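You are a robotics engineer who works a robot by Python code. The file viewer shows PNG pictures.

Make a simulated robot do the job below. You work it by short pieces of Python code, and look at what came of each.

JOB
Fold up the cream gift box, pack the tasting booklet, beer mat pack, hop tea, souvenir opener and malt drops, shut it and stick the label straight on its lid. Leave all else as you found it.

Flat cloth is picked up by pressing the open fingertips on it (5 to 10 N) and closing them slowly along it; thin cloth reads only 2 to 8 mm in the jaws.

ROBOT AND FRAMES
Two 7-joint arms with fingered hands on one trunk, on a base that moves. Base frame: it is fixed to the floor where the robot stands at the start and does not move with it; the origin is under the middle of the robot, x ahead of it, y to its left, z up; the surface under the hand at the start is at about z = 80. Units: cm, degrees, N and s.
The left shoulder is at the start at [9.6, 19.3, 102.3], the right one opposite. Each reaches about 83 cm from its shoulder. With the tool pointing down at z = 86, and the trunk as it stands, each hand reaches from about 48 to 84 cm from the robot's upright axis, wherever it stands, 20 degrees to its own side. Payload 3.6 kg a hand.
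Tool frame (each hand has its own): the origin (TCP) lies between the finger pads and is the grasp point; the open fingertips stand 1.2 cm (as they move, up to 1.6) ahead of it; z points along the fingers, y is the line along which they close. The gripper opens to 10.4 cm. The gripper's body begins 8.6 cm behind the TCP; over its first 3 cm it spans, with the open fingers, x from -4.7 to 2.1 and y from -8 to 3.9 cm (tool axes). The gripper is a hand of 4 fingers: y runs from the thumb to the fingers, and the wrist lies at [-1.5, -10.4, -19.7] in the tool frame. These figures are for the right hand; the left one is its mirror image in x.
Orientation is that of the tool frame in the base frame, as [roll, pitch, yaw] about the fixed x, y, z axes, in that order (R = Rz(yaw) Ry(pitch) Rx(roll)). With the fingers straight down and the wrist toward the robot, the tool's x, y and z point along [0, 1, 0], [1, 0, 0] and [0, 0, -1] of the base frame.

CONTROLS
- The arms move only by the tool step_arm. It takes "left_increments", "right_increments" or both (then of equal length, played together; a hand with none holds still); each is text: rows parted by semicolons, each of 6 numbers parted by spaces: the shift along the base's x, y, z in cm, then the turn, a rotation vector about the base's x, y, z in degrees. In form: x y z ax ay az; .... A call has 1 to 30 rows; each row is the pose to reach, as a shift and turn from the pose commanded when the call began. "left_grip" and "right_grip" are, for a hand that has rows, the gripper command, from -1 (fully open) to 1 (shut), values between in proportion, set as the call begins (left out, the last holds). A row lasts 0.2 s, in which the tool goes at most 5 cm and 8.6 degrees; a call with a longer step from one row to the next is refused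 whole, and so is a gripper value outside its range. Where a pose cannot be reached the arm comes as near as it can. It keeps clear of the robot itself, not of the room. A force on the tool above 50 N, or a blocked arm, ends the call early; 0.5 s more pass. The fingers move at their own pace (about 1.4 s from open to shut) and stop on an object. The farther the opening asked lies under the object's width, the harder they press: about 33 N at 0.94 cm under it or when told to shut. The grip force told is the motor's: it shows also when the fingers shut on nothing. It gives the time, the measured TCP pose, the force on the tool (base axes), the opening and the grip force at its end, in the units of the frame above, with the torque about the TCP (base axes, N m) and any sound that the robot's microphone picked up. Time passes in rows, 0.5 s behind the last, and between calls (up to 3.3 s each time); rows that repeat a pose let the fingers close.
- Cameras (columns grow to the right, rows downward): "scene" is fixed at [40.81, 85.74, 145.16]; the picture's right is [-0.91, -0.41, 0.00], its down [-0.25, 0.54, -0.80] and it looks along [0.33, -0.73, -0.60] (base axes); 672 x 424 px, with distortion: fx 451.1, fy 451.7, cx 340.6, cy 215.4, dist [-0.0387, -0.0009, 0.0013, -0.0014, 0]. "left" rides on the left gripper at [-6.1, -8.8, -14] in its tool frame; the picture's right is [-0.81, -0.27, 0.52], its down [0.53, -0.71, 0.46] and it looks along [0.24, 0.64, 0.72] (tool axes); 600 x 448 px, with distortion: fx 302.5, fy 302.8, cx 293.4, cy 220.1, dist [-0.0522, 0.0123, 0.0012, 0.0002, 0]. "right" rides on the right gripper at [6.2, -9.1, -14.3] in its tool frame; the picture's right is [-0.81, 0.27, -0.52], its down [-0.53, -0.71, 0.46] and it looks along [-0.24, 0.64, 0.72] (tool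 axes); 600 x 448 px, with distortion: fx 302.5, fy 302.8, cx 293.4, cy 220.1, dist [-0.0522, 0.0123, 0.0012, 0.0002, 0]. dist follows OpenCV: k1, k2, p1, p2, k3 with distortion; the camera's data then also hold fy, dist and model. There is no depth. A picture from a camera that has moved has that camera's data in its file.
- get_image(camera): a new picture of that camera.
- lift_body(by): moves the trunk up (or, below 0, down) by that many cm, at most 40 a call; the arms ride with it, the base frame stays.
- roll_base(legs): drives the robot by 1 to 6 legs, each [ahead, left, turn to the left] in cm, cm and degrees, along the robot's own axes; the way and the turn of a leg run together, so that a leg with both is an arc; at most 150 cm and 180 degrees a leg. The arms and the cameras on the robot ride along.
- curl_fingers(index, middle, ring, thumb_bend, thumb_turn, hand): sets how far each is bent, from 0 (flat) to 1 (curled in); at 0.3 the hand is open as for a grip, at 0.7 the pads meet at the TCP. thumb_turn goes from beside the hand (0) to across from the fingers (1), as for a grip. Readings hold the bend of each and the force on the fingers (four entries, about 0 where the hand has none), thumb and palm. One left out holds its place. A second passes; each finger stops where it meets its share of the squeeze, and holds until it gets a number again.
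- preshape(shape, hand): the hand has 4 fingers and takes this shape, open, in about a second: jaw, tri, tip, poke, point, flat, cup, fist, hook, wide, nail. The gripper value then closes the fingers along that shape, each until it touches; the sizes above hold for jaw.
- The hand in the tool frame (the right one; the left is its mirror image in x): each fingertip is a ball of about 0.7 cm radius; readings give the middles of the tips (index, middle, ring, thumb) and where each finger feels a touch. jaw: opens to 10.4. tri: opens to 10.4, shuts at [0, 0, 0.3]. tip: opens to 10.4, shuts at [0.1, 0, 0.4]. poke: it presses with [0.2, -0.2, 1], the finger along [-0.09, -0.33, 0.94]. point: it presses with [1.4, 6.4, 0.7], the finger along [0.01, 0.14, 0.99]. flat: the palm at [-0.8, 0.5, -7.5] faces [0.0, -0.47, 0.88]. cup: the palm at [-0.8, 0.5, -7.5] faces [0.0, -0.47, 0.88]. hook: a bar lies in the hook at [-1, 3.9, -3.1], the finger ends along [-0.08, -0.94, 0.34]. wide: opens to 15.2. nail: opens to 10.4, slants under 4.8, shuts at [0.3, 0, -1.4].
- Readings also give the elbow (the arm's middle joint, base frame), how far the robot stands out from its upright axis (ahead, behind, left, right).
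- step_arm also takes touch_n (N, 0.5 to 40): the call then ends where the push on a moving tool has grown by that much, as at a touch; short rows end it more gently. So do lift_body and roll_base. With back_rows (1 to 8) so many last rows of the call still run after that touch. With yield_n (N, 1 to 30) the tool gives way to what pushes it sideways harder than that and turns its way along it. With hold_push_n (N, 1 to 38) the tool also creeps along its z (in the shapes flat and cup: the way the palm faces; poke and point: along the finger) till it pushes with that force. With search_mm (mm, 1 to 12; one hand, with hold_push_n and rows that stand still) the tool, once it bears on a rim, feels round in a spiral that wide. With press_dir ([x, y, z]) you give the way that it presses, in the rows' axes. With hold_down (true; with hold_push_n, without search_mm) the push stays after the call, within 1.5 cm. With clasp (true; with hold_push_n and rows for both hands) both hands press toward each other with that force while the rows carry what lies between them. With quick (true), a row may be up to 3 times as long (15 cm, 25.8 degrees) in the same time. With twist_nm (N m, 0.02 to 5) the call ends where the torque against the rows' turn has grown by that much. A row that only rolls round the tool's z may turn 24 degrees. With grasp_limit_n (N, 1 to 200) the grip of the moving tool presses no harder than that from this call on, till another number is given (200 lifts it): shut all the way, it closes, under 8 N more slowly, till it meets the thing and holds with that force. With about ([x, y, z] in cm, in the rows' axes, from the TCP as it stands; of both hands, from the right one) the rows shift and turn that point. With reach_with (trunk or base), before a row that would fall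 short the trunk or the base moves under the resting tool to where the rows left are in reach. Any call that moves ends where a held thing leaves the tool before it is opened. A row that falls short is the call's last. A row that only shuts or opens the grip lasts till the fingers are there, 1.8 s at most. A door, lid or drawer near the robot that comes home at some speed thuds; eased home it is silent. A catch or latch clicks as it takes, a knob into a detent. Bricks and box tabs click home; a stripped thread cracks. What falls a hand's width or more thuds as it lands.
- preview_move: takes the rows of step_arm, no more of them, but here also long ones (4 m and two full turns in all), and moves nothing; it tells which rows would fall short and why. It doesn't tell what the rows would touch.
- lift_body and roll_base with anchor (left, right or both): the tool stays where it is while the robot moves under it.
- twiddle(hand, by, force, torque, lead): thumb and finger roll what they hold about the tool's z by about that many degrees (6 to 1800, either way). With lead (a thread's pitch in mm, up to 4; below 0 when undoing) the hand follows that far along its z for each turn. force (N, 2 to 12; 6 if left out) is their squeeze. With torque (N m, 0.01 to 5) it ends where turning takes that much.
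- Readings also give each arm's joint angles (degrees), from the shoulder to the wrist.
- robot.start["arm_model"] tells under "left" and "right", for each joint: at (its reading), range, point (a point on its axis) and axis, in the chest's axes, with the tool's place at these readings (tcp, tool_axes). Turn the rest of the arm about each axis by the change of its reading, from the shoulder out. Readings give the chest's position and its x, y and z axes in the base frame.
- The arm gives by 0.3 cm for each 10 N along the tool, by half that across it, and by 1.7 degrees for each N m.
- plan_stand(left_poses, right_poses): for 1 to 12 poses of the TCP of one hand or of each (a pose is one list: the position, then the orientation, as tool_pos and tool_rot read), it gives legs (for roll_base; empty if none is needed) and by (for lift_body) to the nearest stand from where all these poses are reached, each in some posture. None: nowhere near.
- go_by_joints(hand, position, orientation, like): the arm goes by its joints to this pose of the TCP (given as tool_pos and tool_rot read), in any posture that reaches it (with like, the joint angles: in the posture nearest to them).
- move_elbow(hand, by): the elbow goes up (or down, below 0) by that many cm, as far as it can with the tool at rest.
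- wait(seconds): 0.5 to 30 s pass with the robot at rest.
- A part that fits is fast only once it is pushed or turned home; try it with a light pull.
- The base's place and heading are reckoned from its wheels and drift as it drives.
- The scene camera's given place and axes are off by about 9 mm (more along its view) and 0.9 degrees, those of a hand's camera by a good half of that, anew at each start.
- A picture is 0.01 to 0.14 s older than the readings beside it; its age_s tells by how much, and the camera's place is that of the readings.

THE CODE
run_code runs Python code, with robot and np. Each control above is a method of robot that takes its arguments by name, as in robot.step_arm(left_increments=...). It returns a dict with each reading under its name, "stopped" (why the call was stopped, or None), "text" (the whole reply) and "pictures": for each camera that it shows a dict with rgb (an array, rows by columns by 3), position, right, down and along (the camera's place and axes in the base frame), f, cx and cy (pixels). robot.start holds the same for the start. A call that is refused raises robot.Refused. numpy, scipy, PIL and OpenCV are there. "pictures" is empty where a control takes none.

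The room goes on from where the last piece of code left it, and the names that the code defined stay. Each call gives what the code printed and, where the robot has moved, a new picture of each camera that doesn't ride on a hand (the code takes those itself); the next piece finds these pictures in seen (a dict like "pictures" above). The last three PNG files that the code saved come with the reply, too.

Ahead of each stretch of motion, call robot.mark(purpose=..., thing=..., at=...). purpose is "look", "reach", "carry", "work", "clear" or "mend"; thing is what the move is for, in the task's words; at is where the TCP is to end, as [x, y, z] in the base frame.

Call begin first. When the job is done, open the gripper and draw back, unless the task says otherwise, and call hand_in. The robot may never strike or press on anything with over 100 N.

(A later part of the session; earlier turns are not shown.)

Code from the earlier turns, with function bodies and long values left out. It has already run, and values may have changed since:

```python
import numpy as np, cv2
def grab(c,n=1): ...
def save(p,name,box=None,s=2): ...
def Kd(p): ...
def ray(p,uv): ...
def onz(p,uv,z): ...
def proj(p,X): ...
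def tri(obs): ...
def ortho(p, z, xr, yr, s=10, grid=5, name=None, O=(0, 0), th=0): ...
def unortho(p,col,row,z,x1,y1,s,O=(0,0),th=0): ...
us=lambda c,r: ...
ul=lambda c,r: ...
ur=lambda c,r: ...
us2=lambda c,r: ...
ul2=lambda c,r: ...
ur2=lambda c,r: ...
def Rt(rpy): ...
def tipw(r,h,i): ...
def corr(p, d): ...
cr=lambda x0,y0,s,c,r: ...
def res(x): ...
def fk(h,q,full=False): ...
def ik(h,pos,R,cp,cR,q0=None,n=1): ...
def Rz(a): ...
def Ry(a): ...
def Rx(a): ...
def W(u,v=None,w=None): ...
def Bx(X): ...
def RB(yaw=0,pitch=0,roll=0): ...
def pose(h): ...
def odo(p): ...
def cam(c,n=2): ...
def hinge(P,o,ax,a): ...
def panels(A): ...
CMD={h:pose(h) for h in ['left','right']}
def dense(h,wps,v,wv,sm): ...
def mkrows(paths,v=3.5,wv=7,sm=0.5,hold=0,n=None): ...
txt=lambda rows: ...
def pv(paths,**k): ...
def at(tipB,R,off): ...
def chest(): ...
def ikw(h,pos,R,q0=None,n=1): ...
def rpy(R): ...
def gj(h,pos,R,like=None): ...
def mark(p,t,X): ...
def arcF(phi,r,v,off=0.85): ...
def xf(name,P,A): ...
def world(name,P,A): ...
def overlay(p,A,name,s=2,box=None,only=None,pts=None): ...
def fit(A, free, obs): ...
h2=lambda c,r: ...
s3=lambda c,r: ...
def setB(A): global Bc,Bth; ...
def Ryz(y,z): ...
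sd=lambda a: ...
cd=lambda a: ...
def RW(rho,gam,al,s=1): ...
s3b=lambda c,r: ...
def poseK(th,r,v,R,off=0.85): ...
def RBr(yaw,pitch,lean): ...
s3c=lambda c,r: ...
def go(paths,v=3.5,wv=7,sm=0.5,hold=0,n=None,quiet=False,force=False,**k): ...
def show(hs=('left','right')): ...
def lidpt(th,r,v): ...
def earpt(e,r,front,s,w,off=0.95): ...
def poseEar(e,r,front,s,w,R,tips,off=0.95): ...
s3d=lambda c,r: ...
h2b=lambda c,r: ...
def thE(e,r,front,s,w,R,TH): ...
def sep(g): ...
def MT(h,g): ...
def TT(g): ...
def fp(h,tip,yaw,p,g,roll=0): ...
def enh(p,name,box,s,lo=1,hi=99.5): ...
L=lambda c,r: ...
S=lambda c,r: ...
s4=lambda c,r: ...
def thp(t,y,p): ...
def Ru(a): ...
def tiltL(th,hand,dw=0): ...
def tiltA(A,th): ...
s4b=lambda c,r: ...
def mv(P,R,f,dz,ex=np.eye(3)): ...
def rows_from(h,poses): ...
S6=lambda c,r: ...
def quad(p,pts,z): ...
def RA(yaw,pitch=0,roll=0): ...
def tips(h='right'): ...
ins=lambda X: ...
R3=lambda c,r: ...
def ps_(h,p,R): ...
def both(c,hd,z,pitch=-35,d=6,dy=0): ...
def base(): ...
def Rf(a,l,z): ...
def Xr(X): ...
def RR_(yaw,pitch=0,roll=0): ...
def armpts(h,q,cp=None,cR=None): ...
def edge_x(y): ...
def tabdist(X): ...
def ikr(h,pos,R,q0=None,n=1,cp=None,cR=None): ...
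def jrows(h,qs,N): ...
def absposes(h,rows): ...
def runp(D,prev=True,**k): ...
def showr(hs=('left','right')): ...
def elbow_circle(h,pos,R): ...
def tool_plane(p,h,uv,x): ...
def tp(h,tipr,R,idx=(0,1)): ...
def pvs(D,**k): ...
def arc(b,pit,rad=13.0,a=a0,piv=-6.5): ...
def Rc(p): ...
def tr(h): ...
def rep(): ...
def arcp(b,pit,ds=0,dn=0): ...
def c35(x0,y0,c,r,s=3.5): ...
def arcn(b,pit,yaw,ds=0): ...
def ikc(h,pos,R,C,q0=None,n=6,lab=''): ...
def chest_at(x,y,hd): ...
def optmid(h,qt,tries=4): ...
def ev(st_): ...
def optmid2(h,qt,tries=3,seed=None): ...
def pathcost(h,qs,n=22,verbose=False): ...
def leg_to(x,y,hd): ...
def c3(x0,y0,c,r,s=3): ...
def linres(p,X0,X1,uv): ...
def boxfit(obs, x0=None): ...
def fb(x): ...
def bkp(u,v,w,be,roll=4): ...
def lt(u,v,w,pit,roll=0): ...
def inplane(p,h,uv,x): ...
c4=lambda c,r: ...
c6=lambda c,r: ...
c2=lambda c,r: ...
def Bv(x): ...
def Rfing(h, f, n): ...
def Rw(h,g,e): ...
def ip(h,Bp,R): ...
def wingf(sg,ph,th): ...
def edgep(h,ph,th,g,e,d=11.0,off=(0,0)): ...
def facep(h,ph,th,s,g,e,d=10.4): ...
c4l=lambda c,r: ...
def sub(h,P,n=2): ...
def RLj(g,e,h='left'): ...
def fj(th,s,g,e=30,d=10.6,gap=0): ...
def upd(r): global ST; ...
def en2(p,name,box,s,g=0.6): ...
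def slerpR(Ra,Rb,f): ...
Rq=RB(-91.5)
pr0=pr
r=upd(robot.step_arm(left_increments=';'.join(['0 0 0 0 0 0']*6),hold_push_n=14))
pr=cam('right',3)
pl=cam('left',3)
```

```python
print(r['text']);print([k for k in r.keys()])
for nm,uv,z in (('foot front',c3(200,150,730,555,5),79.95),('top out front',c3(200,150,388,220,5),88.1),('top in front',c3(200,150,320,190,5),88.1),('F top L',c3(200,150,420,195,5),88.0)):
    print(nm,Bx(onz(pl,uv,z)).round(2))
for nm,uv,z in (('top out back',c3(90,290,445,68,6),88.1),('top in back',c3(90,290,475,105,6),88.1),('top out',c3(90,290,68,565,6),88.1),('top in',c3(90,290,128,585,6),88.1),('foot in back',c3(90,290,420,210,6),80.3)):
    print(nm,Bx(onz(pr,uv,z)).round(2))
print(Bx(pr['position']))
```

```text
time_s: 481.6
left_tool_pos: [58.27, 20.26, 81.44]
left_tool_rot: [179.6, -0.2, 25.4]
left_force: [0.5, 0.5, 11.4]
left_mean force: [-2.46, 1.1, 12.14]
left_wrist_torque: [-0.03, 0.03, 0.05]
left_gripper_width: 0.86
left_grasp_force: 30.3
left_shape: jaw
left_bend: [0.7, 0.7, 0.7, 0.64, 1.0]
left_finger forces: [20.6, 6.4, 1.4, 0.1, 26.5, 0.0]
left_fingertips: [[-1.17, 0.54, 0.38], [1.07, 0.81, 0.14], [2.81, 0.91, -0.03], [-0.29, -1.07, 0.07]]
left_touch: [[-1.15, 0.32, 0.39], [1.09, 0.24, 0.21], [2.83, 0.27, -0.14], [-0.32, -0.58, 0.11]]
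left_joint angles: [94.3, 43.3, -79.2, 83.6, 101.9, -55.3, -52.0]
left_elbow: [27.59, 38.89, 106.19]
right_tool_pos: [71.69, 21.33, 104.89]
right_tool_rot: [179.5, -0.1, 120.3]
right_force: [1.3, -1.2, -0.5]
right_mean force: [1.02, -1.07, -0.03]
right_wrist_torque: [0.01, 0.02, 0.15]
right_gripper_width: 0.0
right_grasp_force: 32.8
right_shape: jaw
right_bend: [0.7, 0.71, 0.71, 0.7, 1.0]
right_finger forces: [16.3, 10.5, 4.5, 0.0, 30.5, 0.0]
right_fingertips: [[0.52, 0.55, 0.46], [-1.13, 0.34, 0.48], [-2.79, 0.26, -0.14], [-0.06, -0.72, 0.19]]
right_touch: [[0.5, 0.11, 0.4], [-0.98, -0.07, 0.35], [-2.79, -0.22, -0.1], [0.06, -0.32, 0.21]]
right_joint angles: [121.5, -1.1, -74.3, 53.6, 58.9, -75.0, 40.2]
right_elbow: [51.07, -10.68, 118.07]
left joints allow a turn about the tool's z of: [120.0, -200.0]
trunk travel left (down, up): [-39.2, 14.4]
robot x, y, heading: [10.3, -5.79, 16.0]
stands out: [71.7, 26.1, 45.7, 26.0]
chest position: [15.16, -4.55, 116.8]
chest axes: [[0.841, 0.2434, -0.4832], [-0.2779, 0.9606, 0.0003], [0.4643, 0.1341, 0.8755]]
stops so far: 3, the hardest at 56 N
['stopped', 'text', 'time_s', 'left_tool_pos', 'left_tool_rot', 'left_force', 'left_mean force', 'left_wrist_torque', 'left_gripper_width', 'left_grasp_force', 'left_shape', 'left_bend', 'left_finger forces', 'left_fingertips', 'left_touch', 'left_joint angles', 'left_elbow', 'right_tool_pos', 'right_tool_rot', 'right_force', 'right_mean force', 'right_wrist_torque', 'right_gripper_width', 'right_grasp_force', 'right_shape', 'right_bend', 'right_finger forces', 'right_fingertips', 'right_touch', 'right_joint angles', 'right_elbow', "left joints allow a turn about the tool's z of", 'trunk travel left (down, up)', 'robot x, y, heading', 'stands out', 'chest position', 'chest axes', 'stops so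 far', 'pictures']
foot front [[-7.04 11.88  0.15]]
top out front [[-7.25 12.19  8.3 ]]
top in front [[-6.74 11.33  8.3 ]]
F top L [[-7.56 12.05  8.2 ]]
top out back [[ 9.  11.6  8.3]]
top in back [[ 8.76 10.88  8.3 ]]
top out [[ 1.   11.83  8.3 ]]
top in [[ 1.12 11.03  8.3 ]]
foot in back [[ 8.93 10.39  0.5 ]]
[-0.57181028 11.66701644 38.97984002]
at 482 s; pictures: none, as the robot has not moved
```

```python
mark('mend','cream gift box',W(-3.7,11.6,1.8))
r=upd(robot.step_arm(left_increments='0 0 0.3 0 0 0;0 0 0.45 0 0 0;0 0 0.45 0 0 0',left_grip=0.25));show();tips('left')
CMD['left']=pose('left')
pr=cam('right',3);pl=cam('left',3)
en2(pr,'r.png',(90,290,220,448),6);en2(pl,'l.png',(200,150,360,330),5)
```

```text
t 482.7  
left B [-3.87 11.81  1.43] F [-0.1  1.6  3.5] w 3.48 ff [2.1, 1.3, 0.0, 0.1, 0.0, 0.1] q [94, 44, -79, 84, 102, -56, -52]
   tips [[-4.8, 9.2, 1.1], [-2.8, 9.4, 1.1], [-1.1, 9.4, 1.4], [-3.9, 14.4, 1.2]]
right B [ 8.92  6.65 25.09] F [ 0.4 -0.7  0.9] w 0.0 ff [16.4, 10.3, 4.4, 0.0, 30.6, 0.0] q [122, -1, -74, 54, 59, -75, 40]
   tips [[9.4, 7.2, 24.6], [9.3, 5.5, 24.6], [9.4, 3.9, 25.2], [8.2, 6.5, 24.9]]
[57.93, 20.32, 81.23] [179.8, 0.0, 25.2] w 3.48 gf 0.0 bend [0.56, 0.59, 0.58, 0.55, 1.0] 
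  [[-0.85, 2.66, 0.31], [1.07, 2.37, 0.33], [2.79, 2.33, 0.01], [-0.09, -2.57, 0.24]] 
  touch [[-0.43, 2.75, 1.06], [0.77, 2.03, 1.08], None, None] 
  z [80.93, 80.91, 81.23, 80.98]
at 483 s; pictures: scene, r.png, l.png
```

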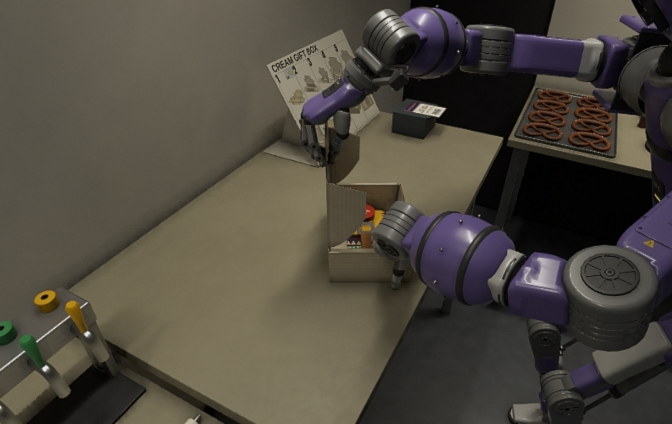

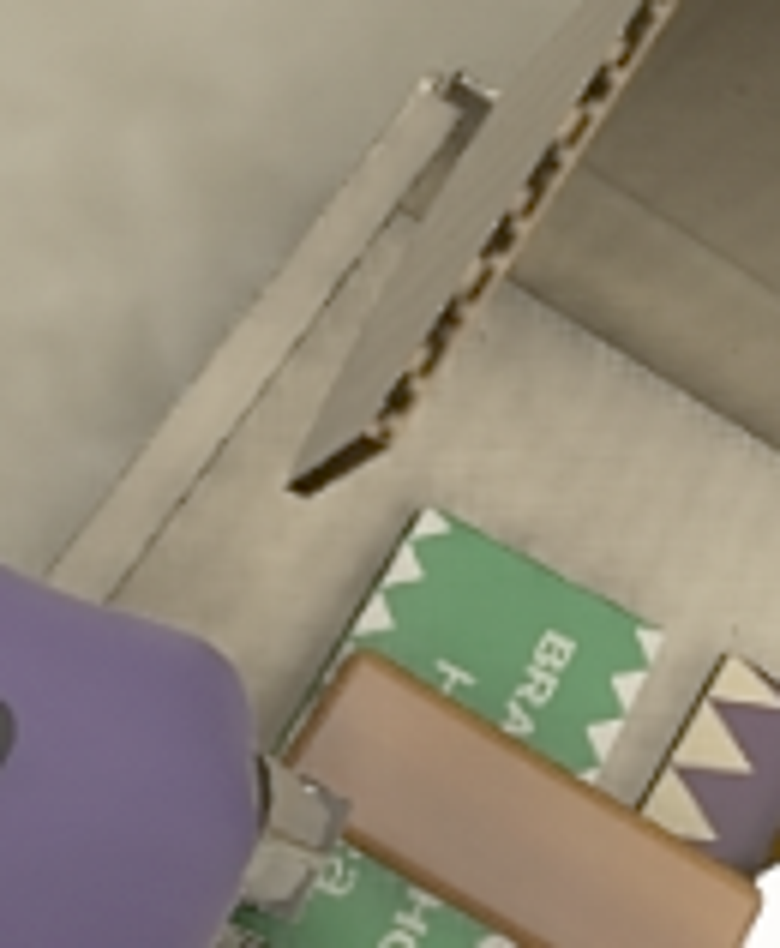

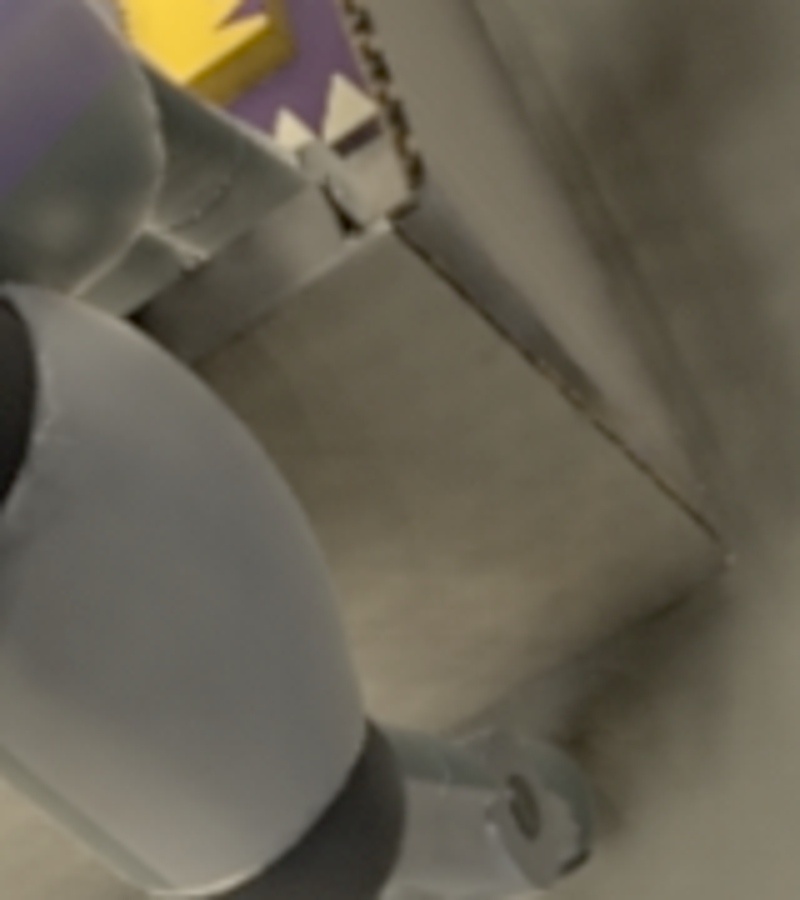

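```python
mark('mend','cream gift box',W(-3.8,12.2,9.3))
r=go({'left':[(W(-3.85,11.95,5),Rq),(W(-3.8,12.2,10.1),Rq)]},v=3.2,quiet=True)
r=go({'left':[(W(-3.8,12.2,9.7),Rq)]},n=2,left_grip=0.96);tips('left')
pl=cam('left',3);pr=cam('right',3)
overlay(pl,None,'l.png',4,box=(200,180,420,380),pts=[W(-7,12.2,8.3),W(-3.8,12.2,8.3)]);en2(pr,'r.png',(90,290,220,448),6)
```

```text
t 484.6  
left B [-3.75 12.27  9.62] F [-0.8 -0.   0.8] w 2.13 ff [0.0, 0.1, 0.0, 0.0, 0.0, 0.0] q [101, 46, -77, 89, 104, -63, -46]
   tips [[-4.3, 10.6, 9.2], [-2.7, 10.7, 9.2], [-1.0, 10.5, 9.6], [-3.7, 14.2, 9.3]]
[57.83, 20.79, 89.42] [-179.7, 0.1, 24.7] w 2.13 gf 0.1 bend [0.63, 0.63, 0.63, 0.61, 1.0] 
  [[-0.54, 1.71, 0.43], [1.11, 1.59, 0.42], [2.83, 1.7, -0.01], [0.04, -1.9, 0.29]] 
  touch None 
  z [88.98, 88.99, 89.42, 89.14]
at 485 s; pictures: scene, l.png, r.png
```

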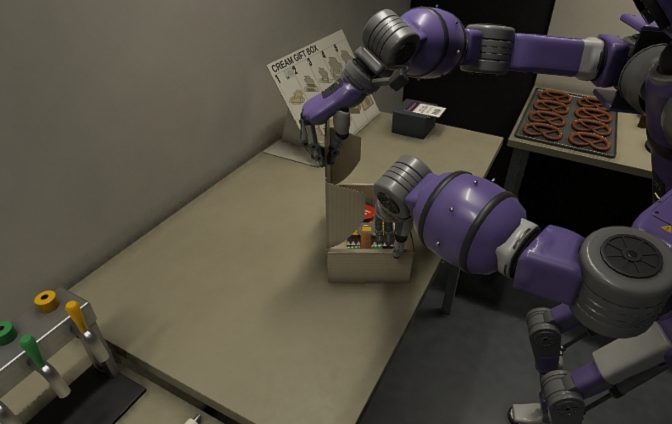

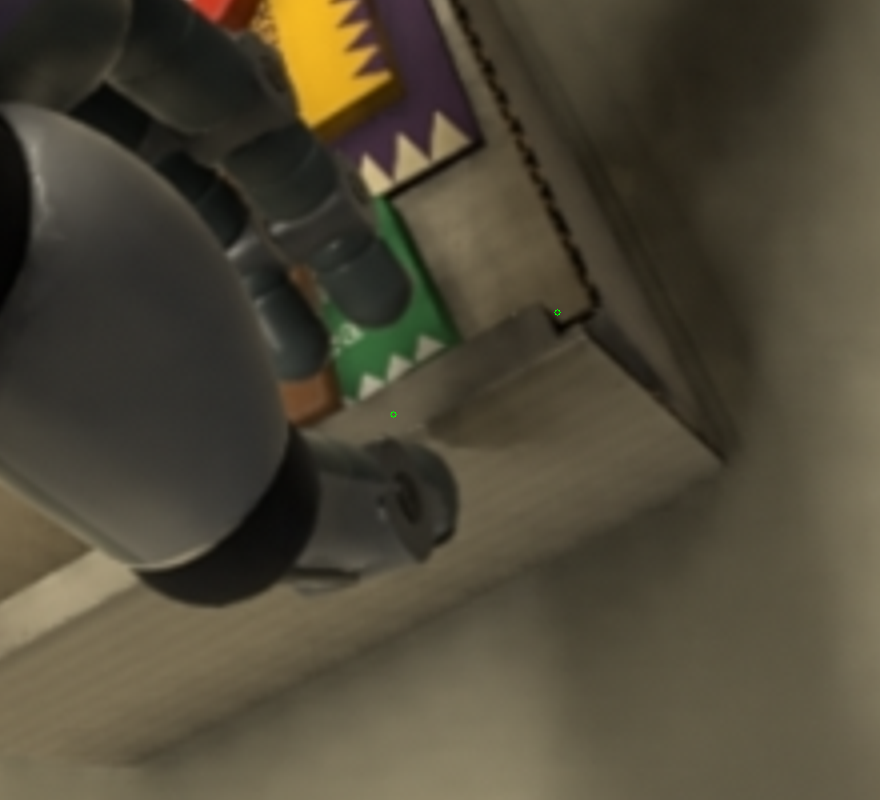

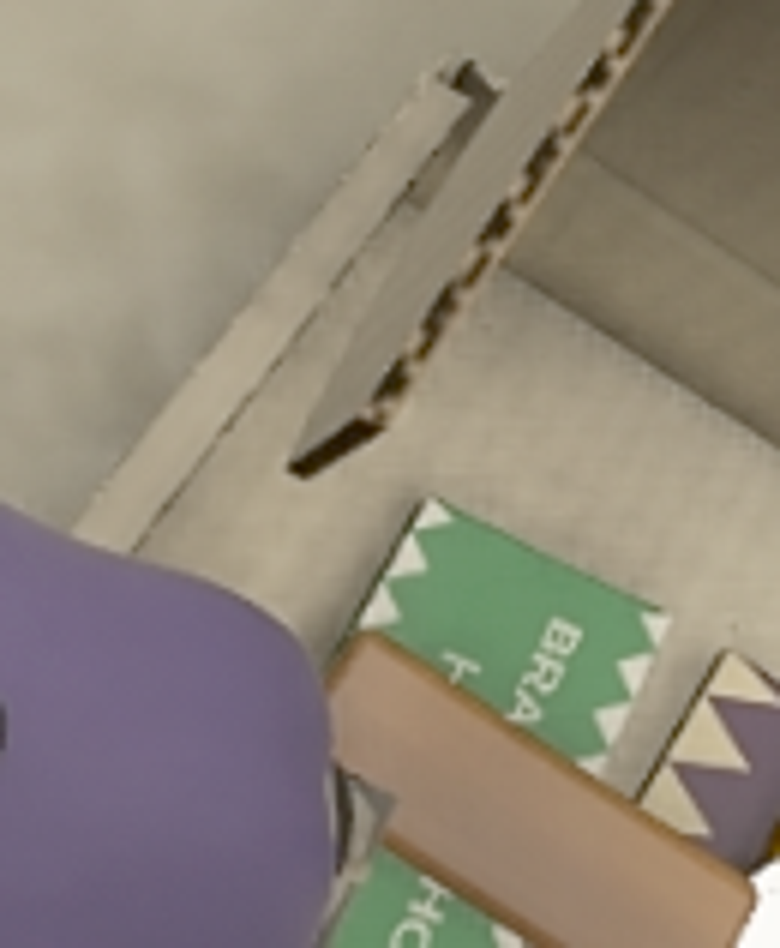

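```python
r=upd(robot.step_arm(left_increments=';'.join(['0 0 0 0 0 0']*9),hold_push_n=20,hold_down=True));show();tips('left')
CMD['left']=pose('left')
pl=cam('left',3);pr=cam('right',3)
overlay(pl,None,'l.png',4,box=(200,180,420,380));en2(pr,'r.png',(90,290,220,448),6)
```

```text
t 487.3  
left B [-3.69 12.04  7.22] F [ 0.3 -0.6 12.8] w 0.54 ff [7.2, 4.3, 2.6, 0.0, 14.0, 0.0] q [98, 45, -76, 88, 102, -61, -48]
   tips [[-4.3, 11.2, 7.0], [-2.7, 11.1, 6.9], [-1.1, 11.0, 7.2], [-3.6, 13.1, 7.0]]
right B [ 8.87  6.77 25.12] F [ 0.9 -0.8  0.4] w 0.0 ff [17.3, 9.9, 3.7, 0.1, 30.5, 0.1] q [121, -1, -74, 54, 59, -75, 40]
   tips [[9.4, 7.3, 24.7], [9.3, 5.7, 24.6], [9.2, 4.1, 25.2], [8.2, 6.7, 24.9]]
[57.98, 20.61, 87.02] [-180.0, -0.4, 24.5] w 0.54 gf 10.9 bend [0.7, 0.69, 0.69, 0.68, 1.0] 
  [[-0.59, 0.84, 0.25], [1.06, 0.9, 0.34], [2.64, 0.95, 0.05], [0.03, -1.08, 0.27]] 
  touch [[-0.58, 0.43, 0.34], [1.1, 0.48, 0.39], [2.69, 0.34, 0.12], [0.02, -0.59, 0.34]] 
  z [86.77, 86.69, 86.99, 86.75]
at 487 s; pictures: scene, l.png, r.png
```

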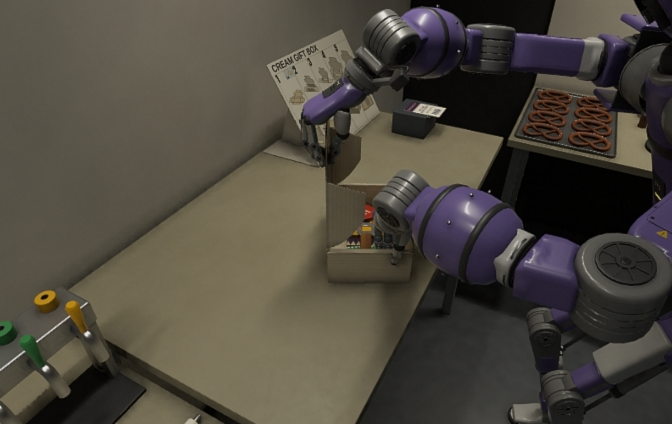

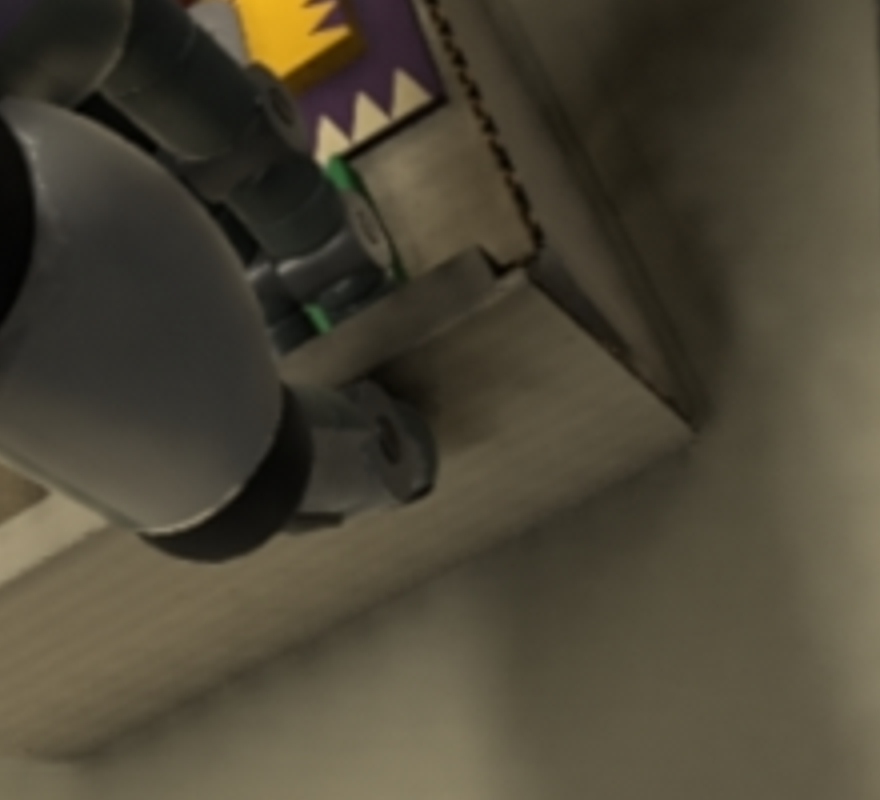

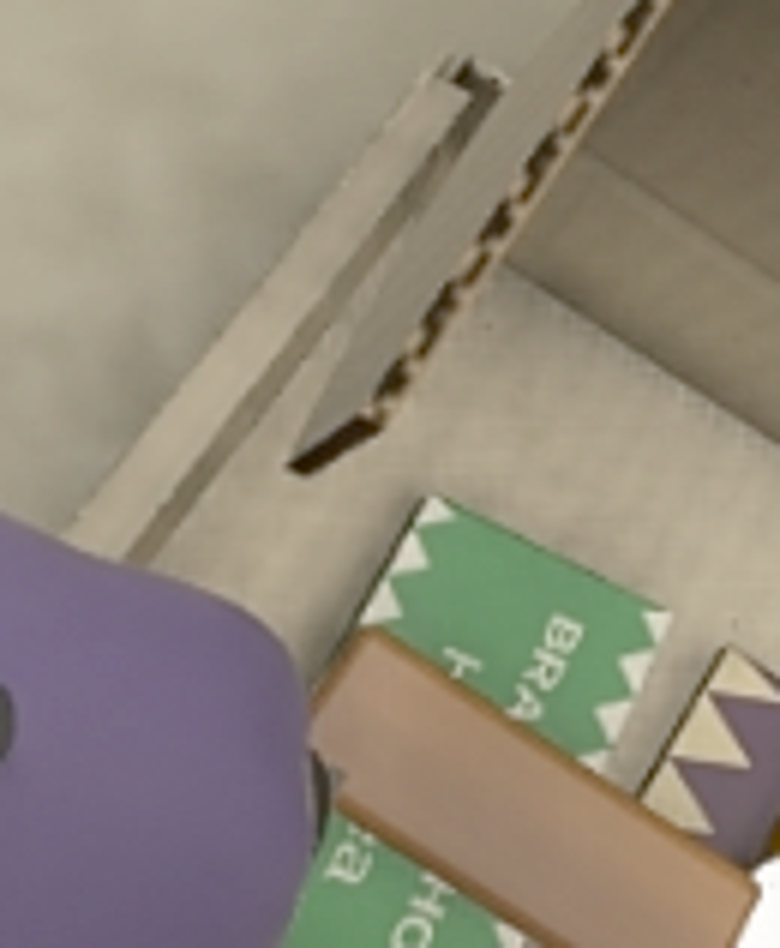

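```python
mark('mend','cream gift box',W(-3.8,11.85,1.6))
r=upd(robot.step_arm(left_increments='0 0 0.3 0 0 0;0 0 -0.8 0 0 0;0 0 -2.2 0 0 0',left_grip=0.66));show(['left'])
CMD['left']=pose('left')
r=go({'left':[(W(-3.8,11.85,1.6),RB(-90.5))]},v=1.4)
r=upd(robot.step_arm(left_increments='0 0 0 0 0 0',left_grip=1));show();tips('left')
pl=cam('left',3);pr=cam('right',3)
en2(pl,'l.png',(200,150,360,330),5);en2(pr,'r.png',(90,290,220,448),6)
```

```text
t 488.4  
left B [-3.83 12.17  4.2 ] F [ 0.3 -1.2  0. ] w 1.92 ff [0.3, 0.3, 0.2, 0.0, 0.0, 0.0] q [95, 44, -77, 86, 101, -59, -50]
   tips [[-4.5, 10.6, 3.8], [-2.8, 10.4, 3.7], [-1.2, 10.4, 4.1], [-3.7, 13.9, 3.9]]
t 489.3  
left B [-3.8  11.76  1.8 ] F [ 0.4  0.  -0.9] w 1.93 ff [0.2, 0.3, 0.4, 0.0, 0.6, 0.1] q [93, 43, -77, 84, 100, -56, -51]
   tips [[-4.4, 10.1, 1.4], [-2.7, 10.1, 1.4], [-1.1, 10.2, 1.8], [-3.8, 13.3, 1.6]]
t 490.2  
left B [-3.82 11.74  1.75] F [-0.1 -0.5 -0.1] w 1.06 ff [16.3, 7.4, 1.6, 0.0, 25.7, 0.1] q [93, 43, -77, 84, 100, -56, -51]
   tips [[-4.4, 10.6, 1.4], [-2.8, 10.7, 1.6], [-1.0, 10.6, 1.8], [-3.9, 12.4, 1.6]]
right B [ 8.94  6.73 25.15] F [ 1.2 -0.8 -0.1] w 0.0 ff [16.0, 11.6, 4.3, 0.1, 31.2, 0.0] q [121, -1, -74, 54, 59, -75, 40]
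   tips [[9.5, 7.3, 24.7], [9.4, 5.6, 24.8], [9.5, 4.0, 25.1], [8.3, 6.7, 24.9]]
[58.0, 20.28, 81.55] [-179.9, 0.0, 26.0] w 1.06 gf 33.5 bend [0.69, 0.68, 0.68, 0.66, 1.0] 
  [[-0.58, 1.1, 0.35], [1.06, 1.07, 0.19], [2.83, 1.13, -0.08], [-0.09, -0.64, 0.12]] 
  touch [[-0.52, 0.63, 0.28], [1.14, 0.59, 0.16], [2.85, 0.64, -0.08], [0.0, -0.23, 0.22]] 
  z [81.2, 81.36, 81.63, 81.43]
at 490 s; pictures: scene, l.png, r.png
```

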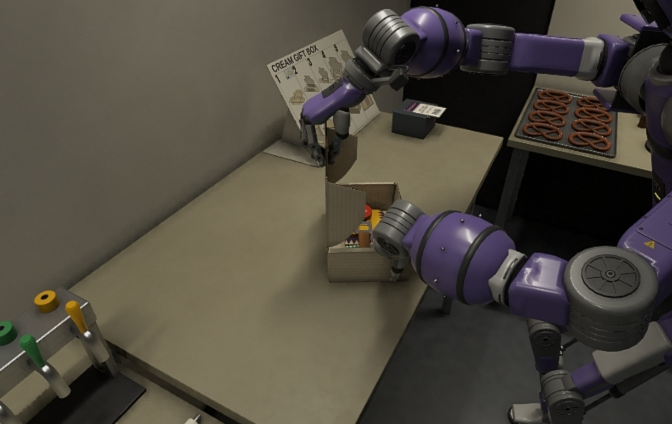

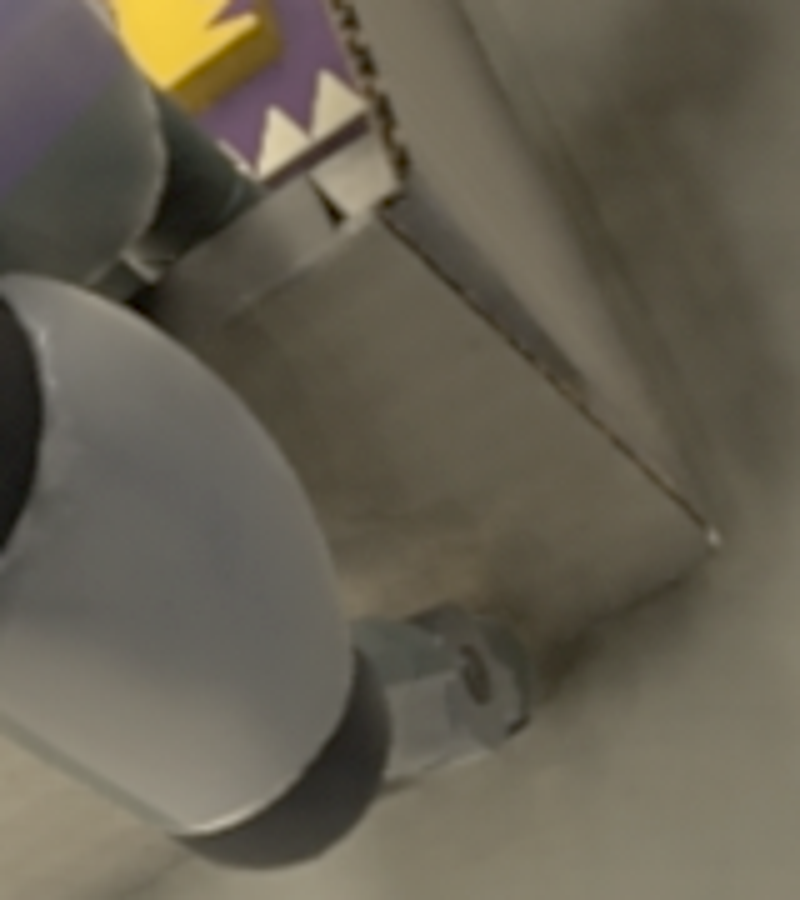

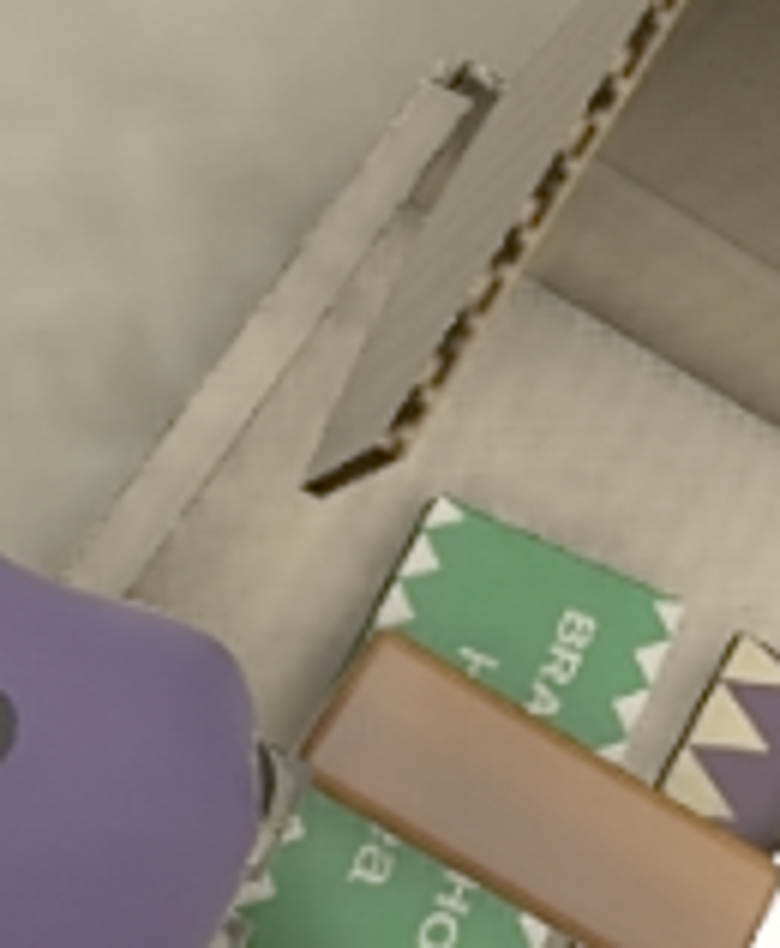

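```python
mark('mend','cream gift box',W(-3.6,12.3,5.2))
r=upd(robot.step_arm(left_increments='0 0 -0.3 0 0 0;0 0 -0.3 0 0 0;0 0 0.8 0 0 0;0 0 2.6 0 0 0;0 0 3.4 0 0 0',left_grip=0.1));show(['left'])
CMD['left']=pose('left')
pr=cam('right',3);en2(pr,'r.png',(90,290,220,448),6)
```

```text
t 491.7  
left B [-3.57 11.96  5.12] F [-0.4 -0.2  0.2] w 4.87 ff [0.0, 0.1, 0.1, 0.0, 0.1, 0.1] q [95, 45, -76, 87, 100, -60, -48]
   tips [[-4.1, 8.8, 4.7], [-2.4, 8.6, 4.8], [-0.8, 8.8, 5.1], [-3.6, 15.0, 4.8]]
at 492 s; pictures: scene, r.png
```

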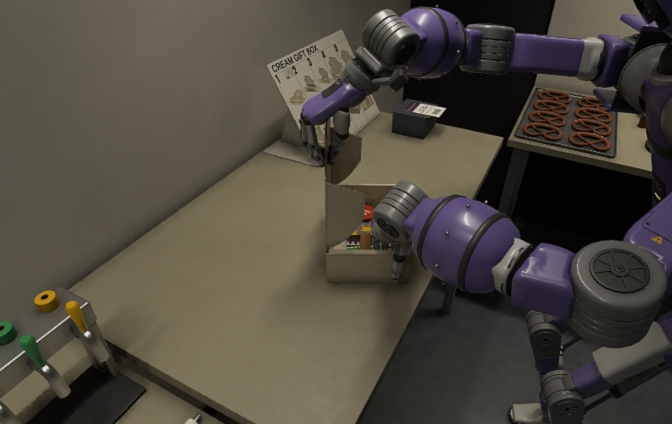

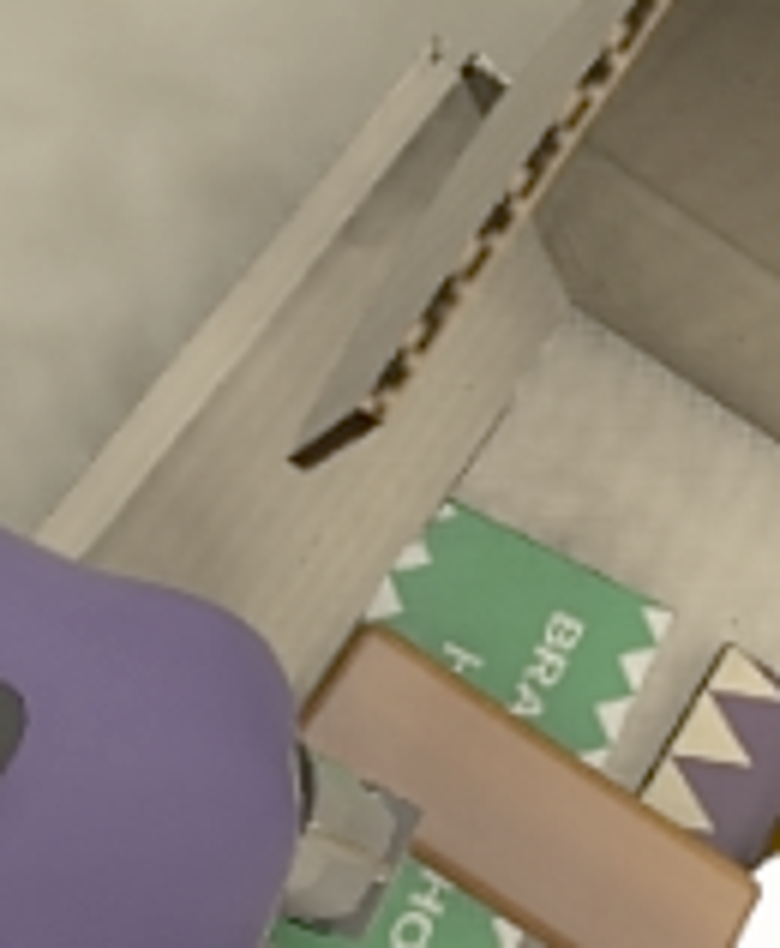

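```python
r=upd(robot.curl_fingers(index=0.05,middle=0.05,ring=0.05,thumb_bend=0.05,thumb_turn=1.0,hand='left'));show();tips('left')
pl=cam('left',3);pr=cam('right',3)
overlay(pl,None,'l.png',2);en2(pl,'l2.png',(200,150,360,330),5);en2(pr,'r.png',(90,290,220,448),6)
```

```text
t 493.0  
left B [-3.58 11.94  5.09] F [-0.2  0.7 -0.9] w 15.28 ff [0.0, 0.0, 0.0, 0.1, 0.1, 0.1] q [95, 45, -76, 87, 100, -60, -48]
   tips [[-4.6, 2.8, 6.9], [-2.5, 3.0, 5.8], [-0.5, 3.0, 6.7], [-3.7, 19.7, 5.6]]
right B [ 8.95  6.77 25.12] F [0.4 1.  0.2] w 0.0 ff [18.2, 10.1, 2.8, 0.1, 30.6, 0.1] q [121, -1, -74, 54, 59, -75, 40]
   tips [[9.5, 7.3, 24.7], [9.4, 5.7, 24.7], [9.3, 4.0, 25.2], [8.3, 6.8, 24.9]]
[58.13, 20.57, 84.89] [-179.9, 0.1, 26.0] w 15.28 gf 0.1 bend [0.05, 0.12, 0.08, 0.03, 0.99] 
  [[-1.0, 9.12, -1.81], [1.12, 8.98, -0.74], [3.13, 8.94, -1.62], [-0.18, -7.79, -0.54]] 
  touch None 
  z [86.69, 85.61, 86.49, 85.44]
at 493 s; pictures: scene, l.png, l2.png, r.png
```

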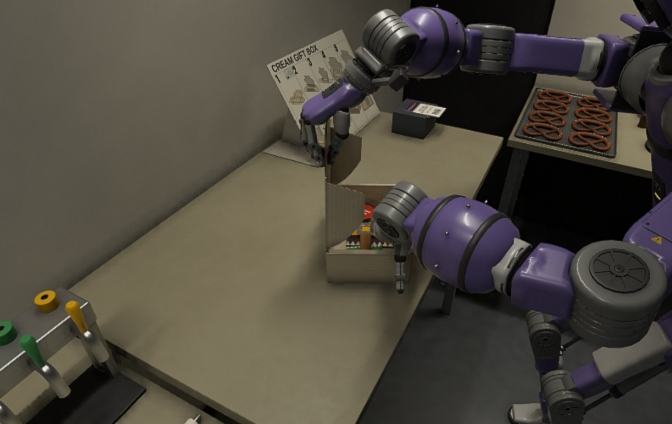

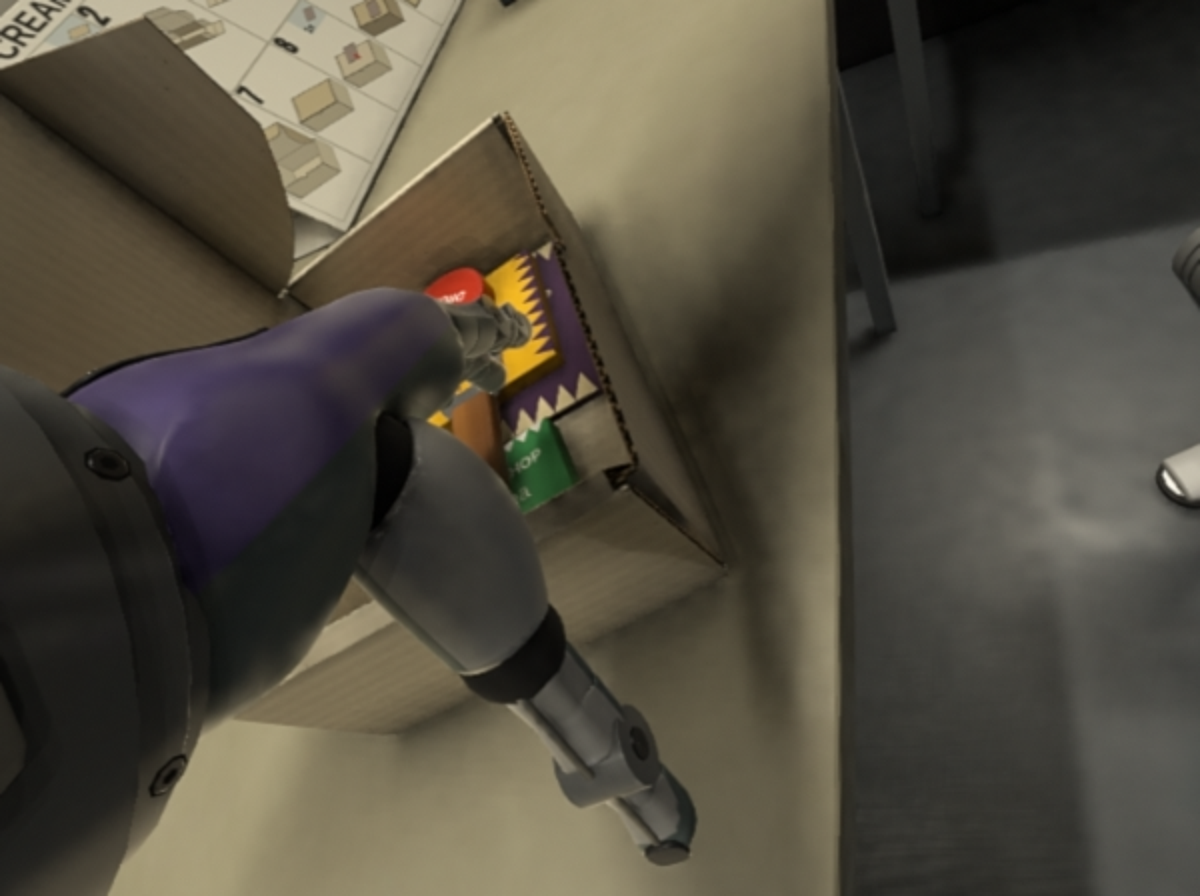

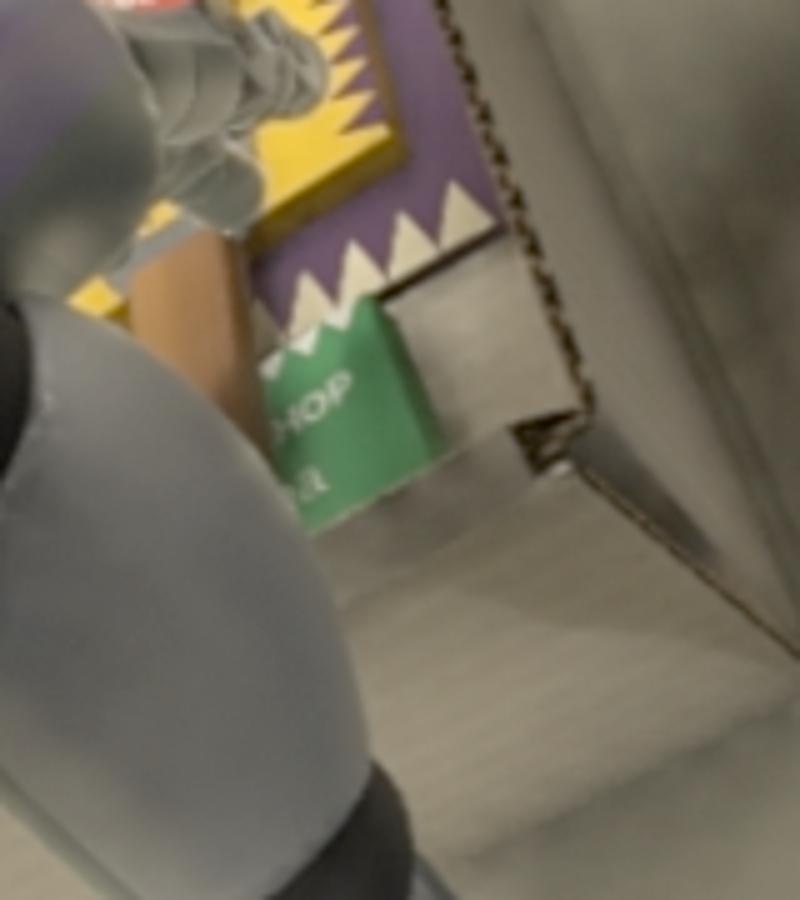

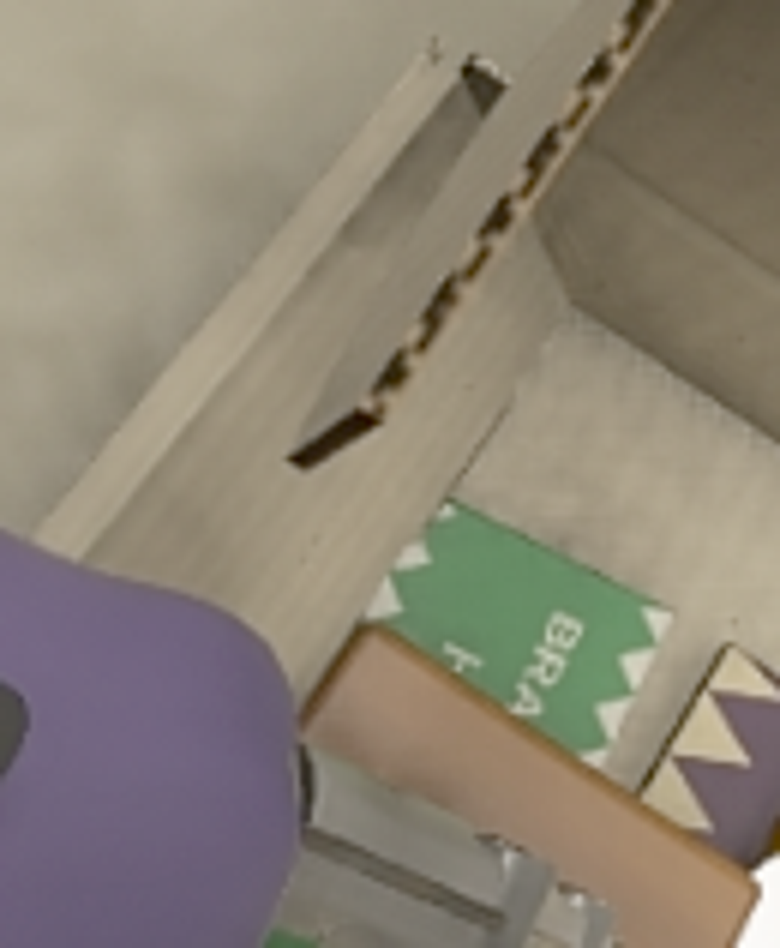

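```python
e1=Bx(onz(pl,c3(200,150,510,428,5),88.45))[0];e2=Bx(onz(pl,c3(200,150,312,535,5),88.45))[0];e3=Bx(onz(pl,c2(300,645),88.45))[0]
print(e1.round(2),e2.round(2),e3.round(2),Bx(onz(pl,c2(724,567),79.95)).round(2),Bx(onz(pl,c2(400,735),79.95)).round(2))
Rp=RB(-90.5,5);vc=e2[1]+0.15
def palm(v,w,u=-3.7): return (W(u,v,w)-Rp@np.array([0,1.8,-6.8]),Rp)
mark('mend','cream gift box',palm(vc-0.3,8.3)[0])
r=go({'left':[palm(vc,9.2)]},v=1.5,wv=3);tips('left')
r=upd(robot.step_arm(left_increments=';'.join(['0 0 0 0 0 0']*7),hold_push_n=24,press_dir=Bv([0,-0.2,-0.98]).tolist()));show();tips('left')
CMD['left']=pose('left')
pl=cam('left',3);pr=cam('right',3)
en2(pl,'l2.png',(200,150,360,330),5);en2(pr,'r.png',(90,290,220,448),6)
```

```text
[-6.56 12.74  8.65] [-4.08 12.52  8.65] [ 4.58 12.11  8.65] [[-6.73 12.61  0.15]] [[ 8.94 12.16  0.15]]
t 494.2  
left B [-3.74 13.79  2.23] F [-0.1 -0.4  0.2] w 15.43 ff [0.1, 0.0, 0.0, 0.1, 0.0, 0.0] q [90, 48, -74, 84, 107, -55, -59]
   tips [[-5.0, 4.8, 4.9], [-2.7, 4.0, 4.4], [-0.7, 4.8, 4.9], [-3.8, 21.6, 2.1]]
[57.16, 22.15, 82.03] [174.9, -0.1, 25.8] w 15.43 gf 0.1 bend [0.03, 0.05, 0.05, 0.11, 0.98] 
  [[-1.13, 9.16, -1.89], [1.12, 9.91, -1.25], [3.14, 9.15, -1.83], [-0.18, -7.79, -0.54]] 
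  touch None 
  z [84.72, 84.16, 84.67, 81.88]
t 496.1  
left B [-3.47 13.08  0.93] F [-1.3  4.6 24. ] w 15.65 ff [0.0, 0.0, 0.0, 0.0, 2.9, 20.8] q [88, 46, -74, 82, 107, -54, -61]
   tips [[-4.8, 4.2, 3.8], [-2.5, 3.3, 3.2], [-0.5, 4.1, 3.7], [-4.1, 21.0, 0.8]]
right B [ 8.89  6.6  25.23] F [ 0.9 -0.7 -0.1] w 0.0 ff [19.6, 9.7, 2.5, 0.0, 31.4, 0.0] q [121, -1, -74, 54, 59, -75, 40]
   tips [[9.4, 7.4, 24.8], [9.2, 5.5, 24.9], [9.3, 3.8, 25.3], [8.2, 6.5, 25.0]]
[57.72, 21.64, 80.73] [174.0, -0.8, 25.6] w 15.65 gf 11.2 bend [0.03, 0.05, 0.05, 0.08, 0.96] 
  [[-1.13, 9.16, -1.89], [1.12, 9.91, -1.25], [3.14, 9.15, -1.83], [-0.75, -7.88, -0.72]] 
  touch [None, None, None, [-0.72, -7.94, -0.14]] 
  z [83.55, 83.02, 83.55, 80.61]
at 496 s; pictures: scene, l2.png, r.png
```

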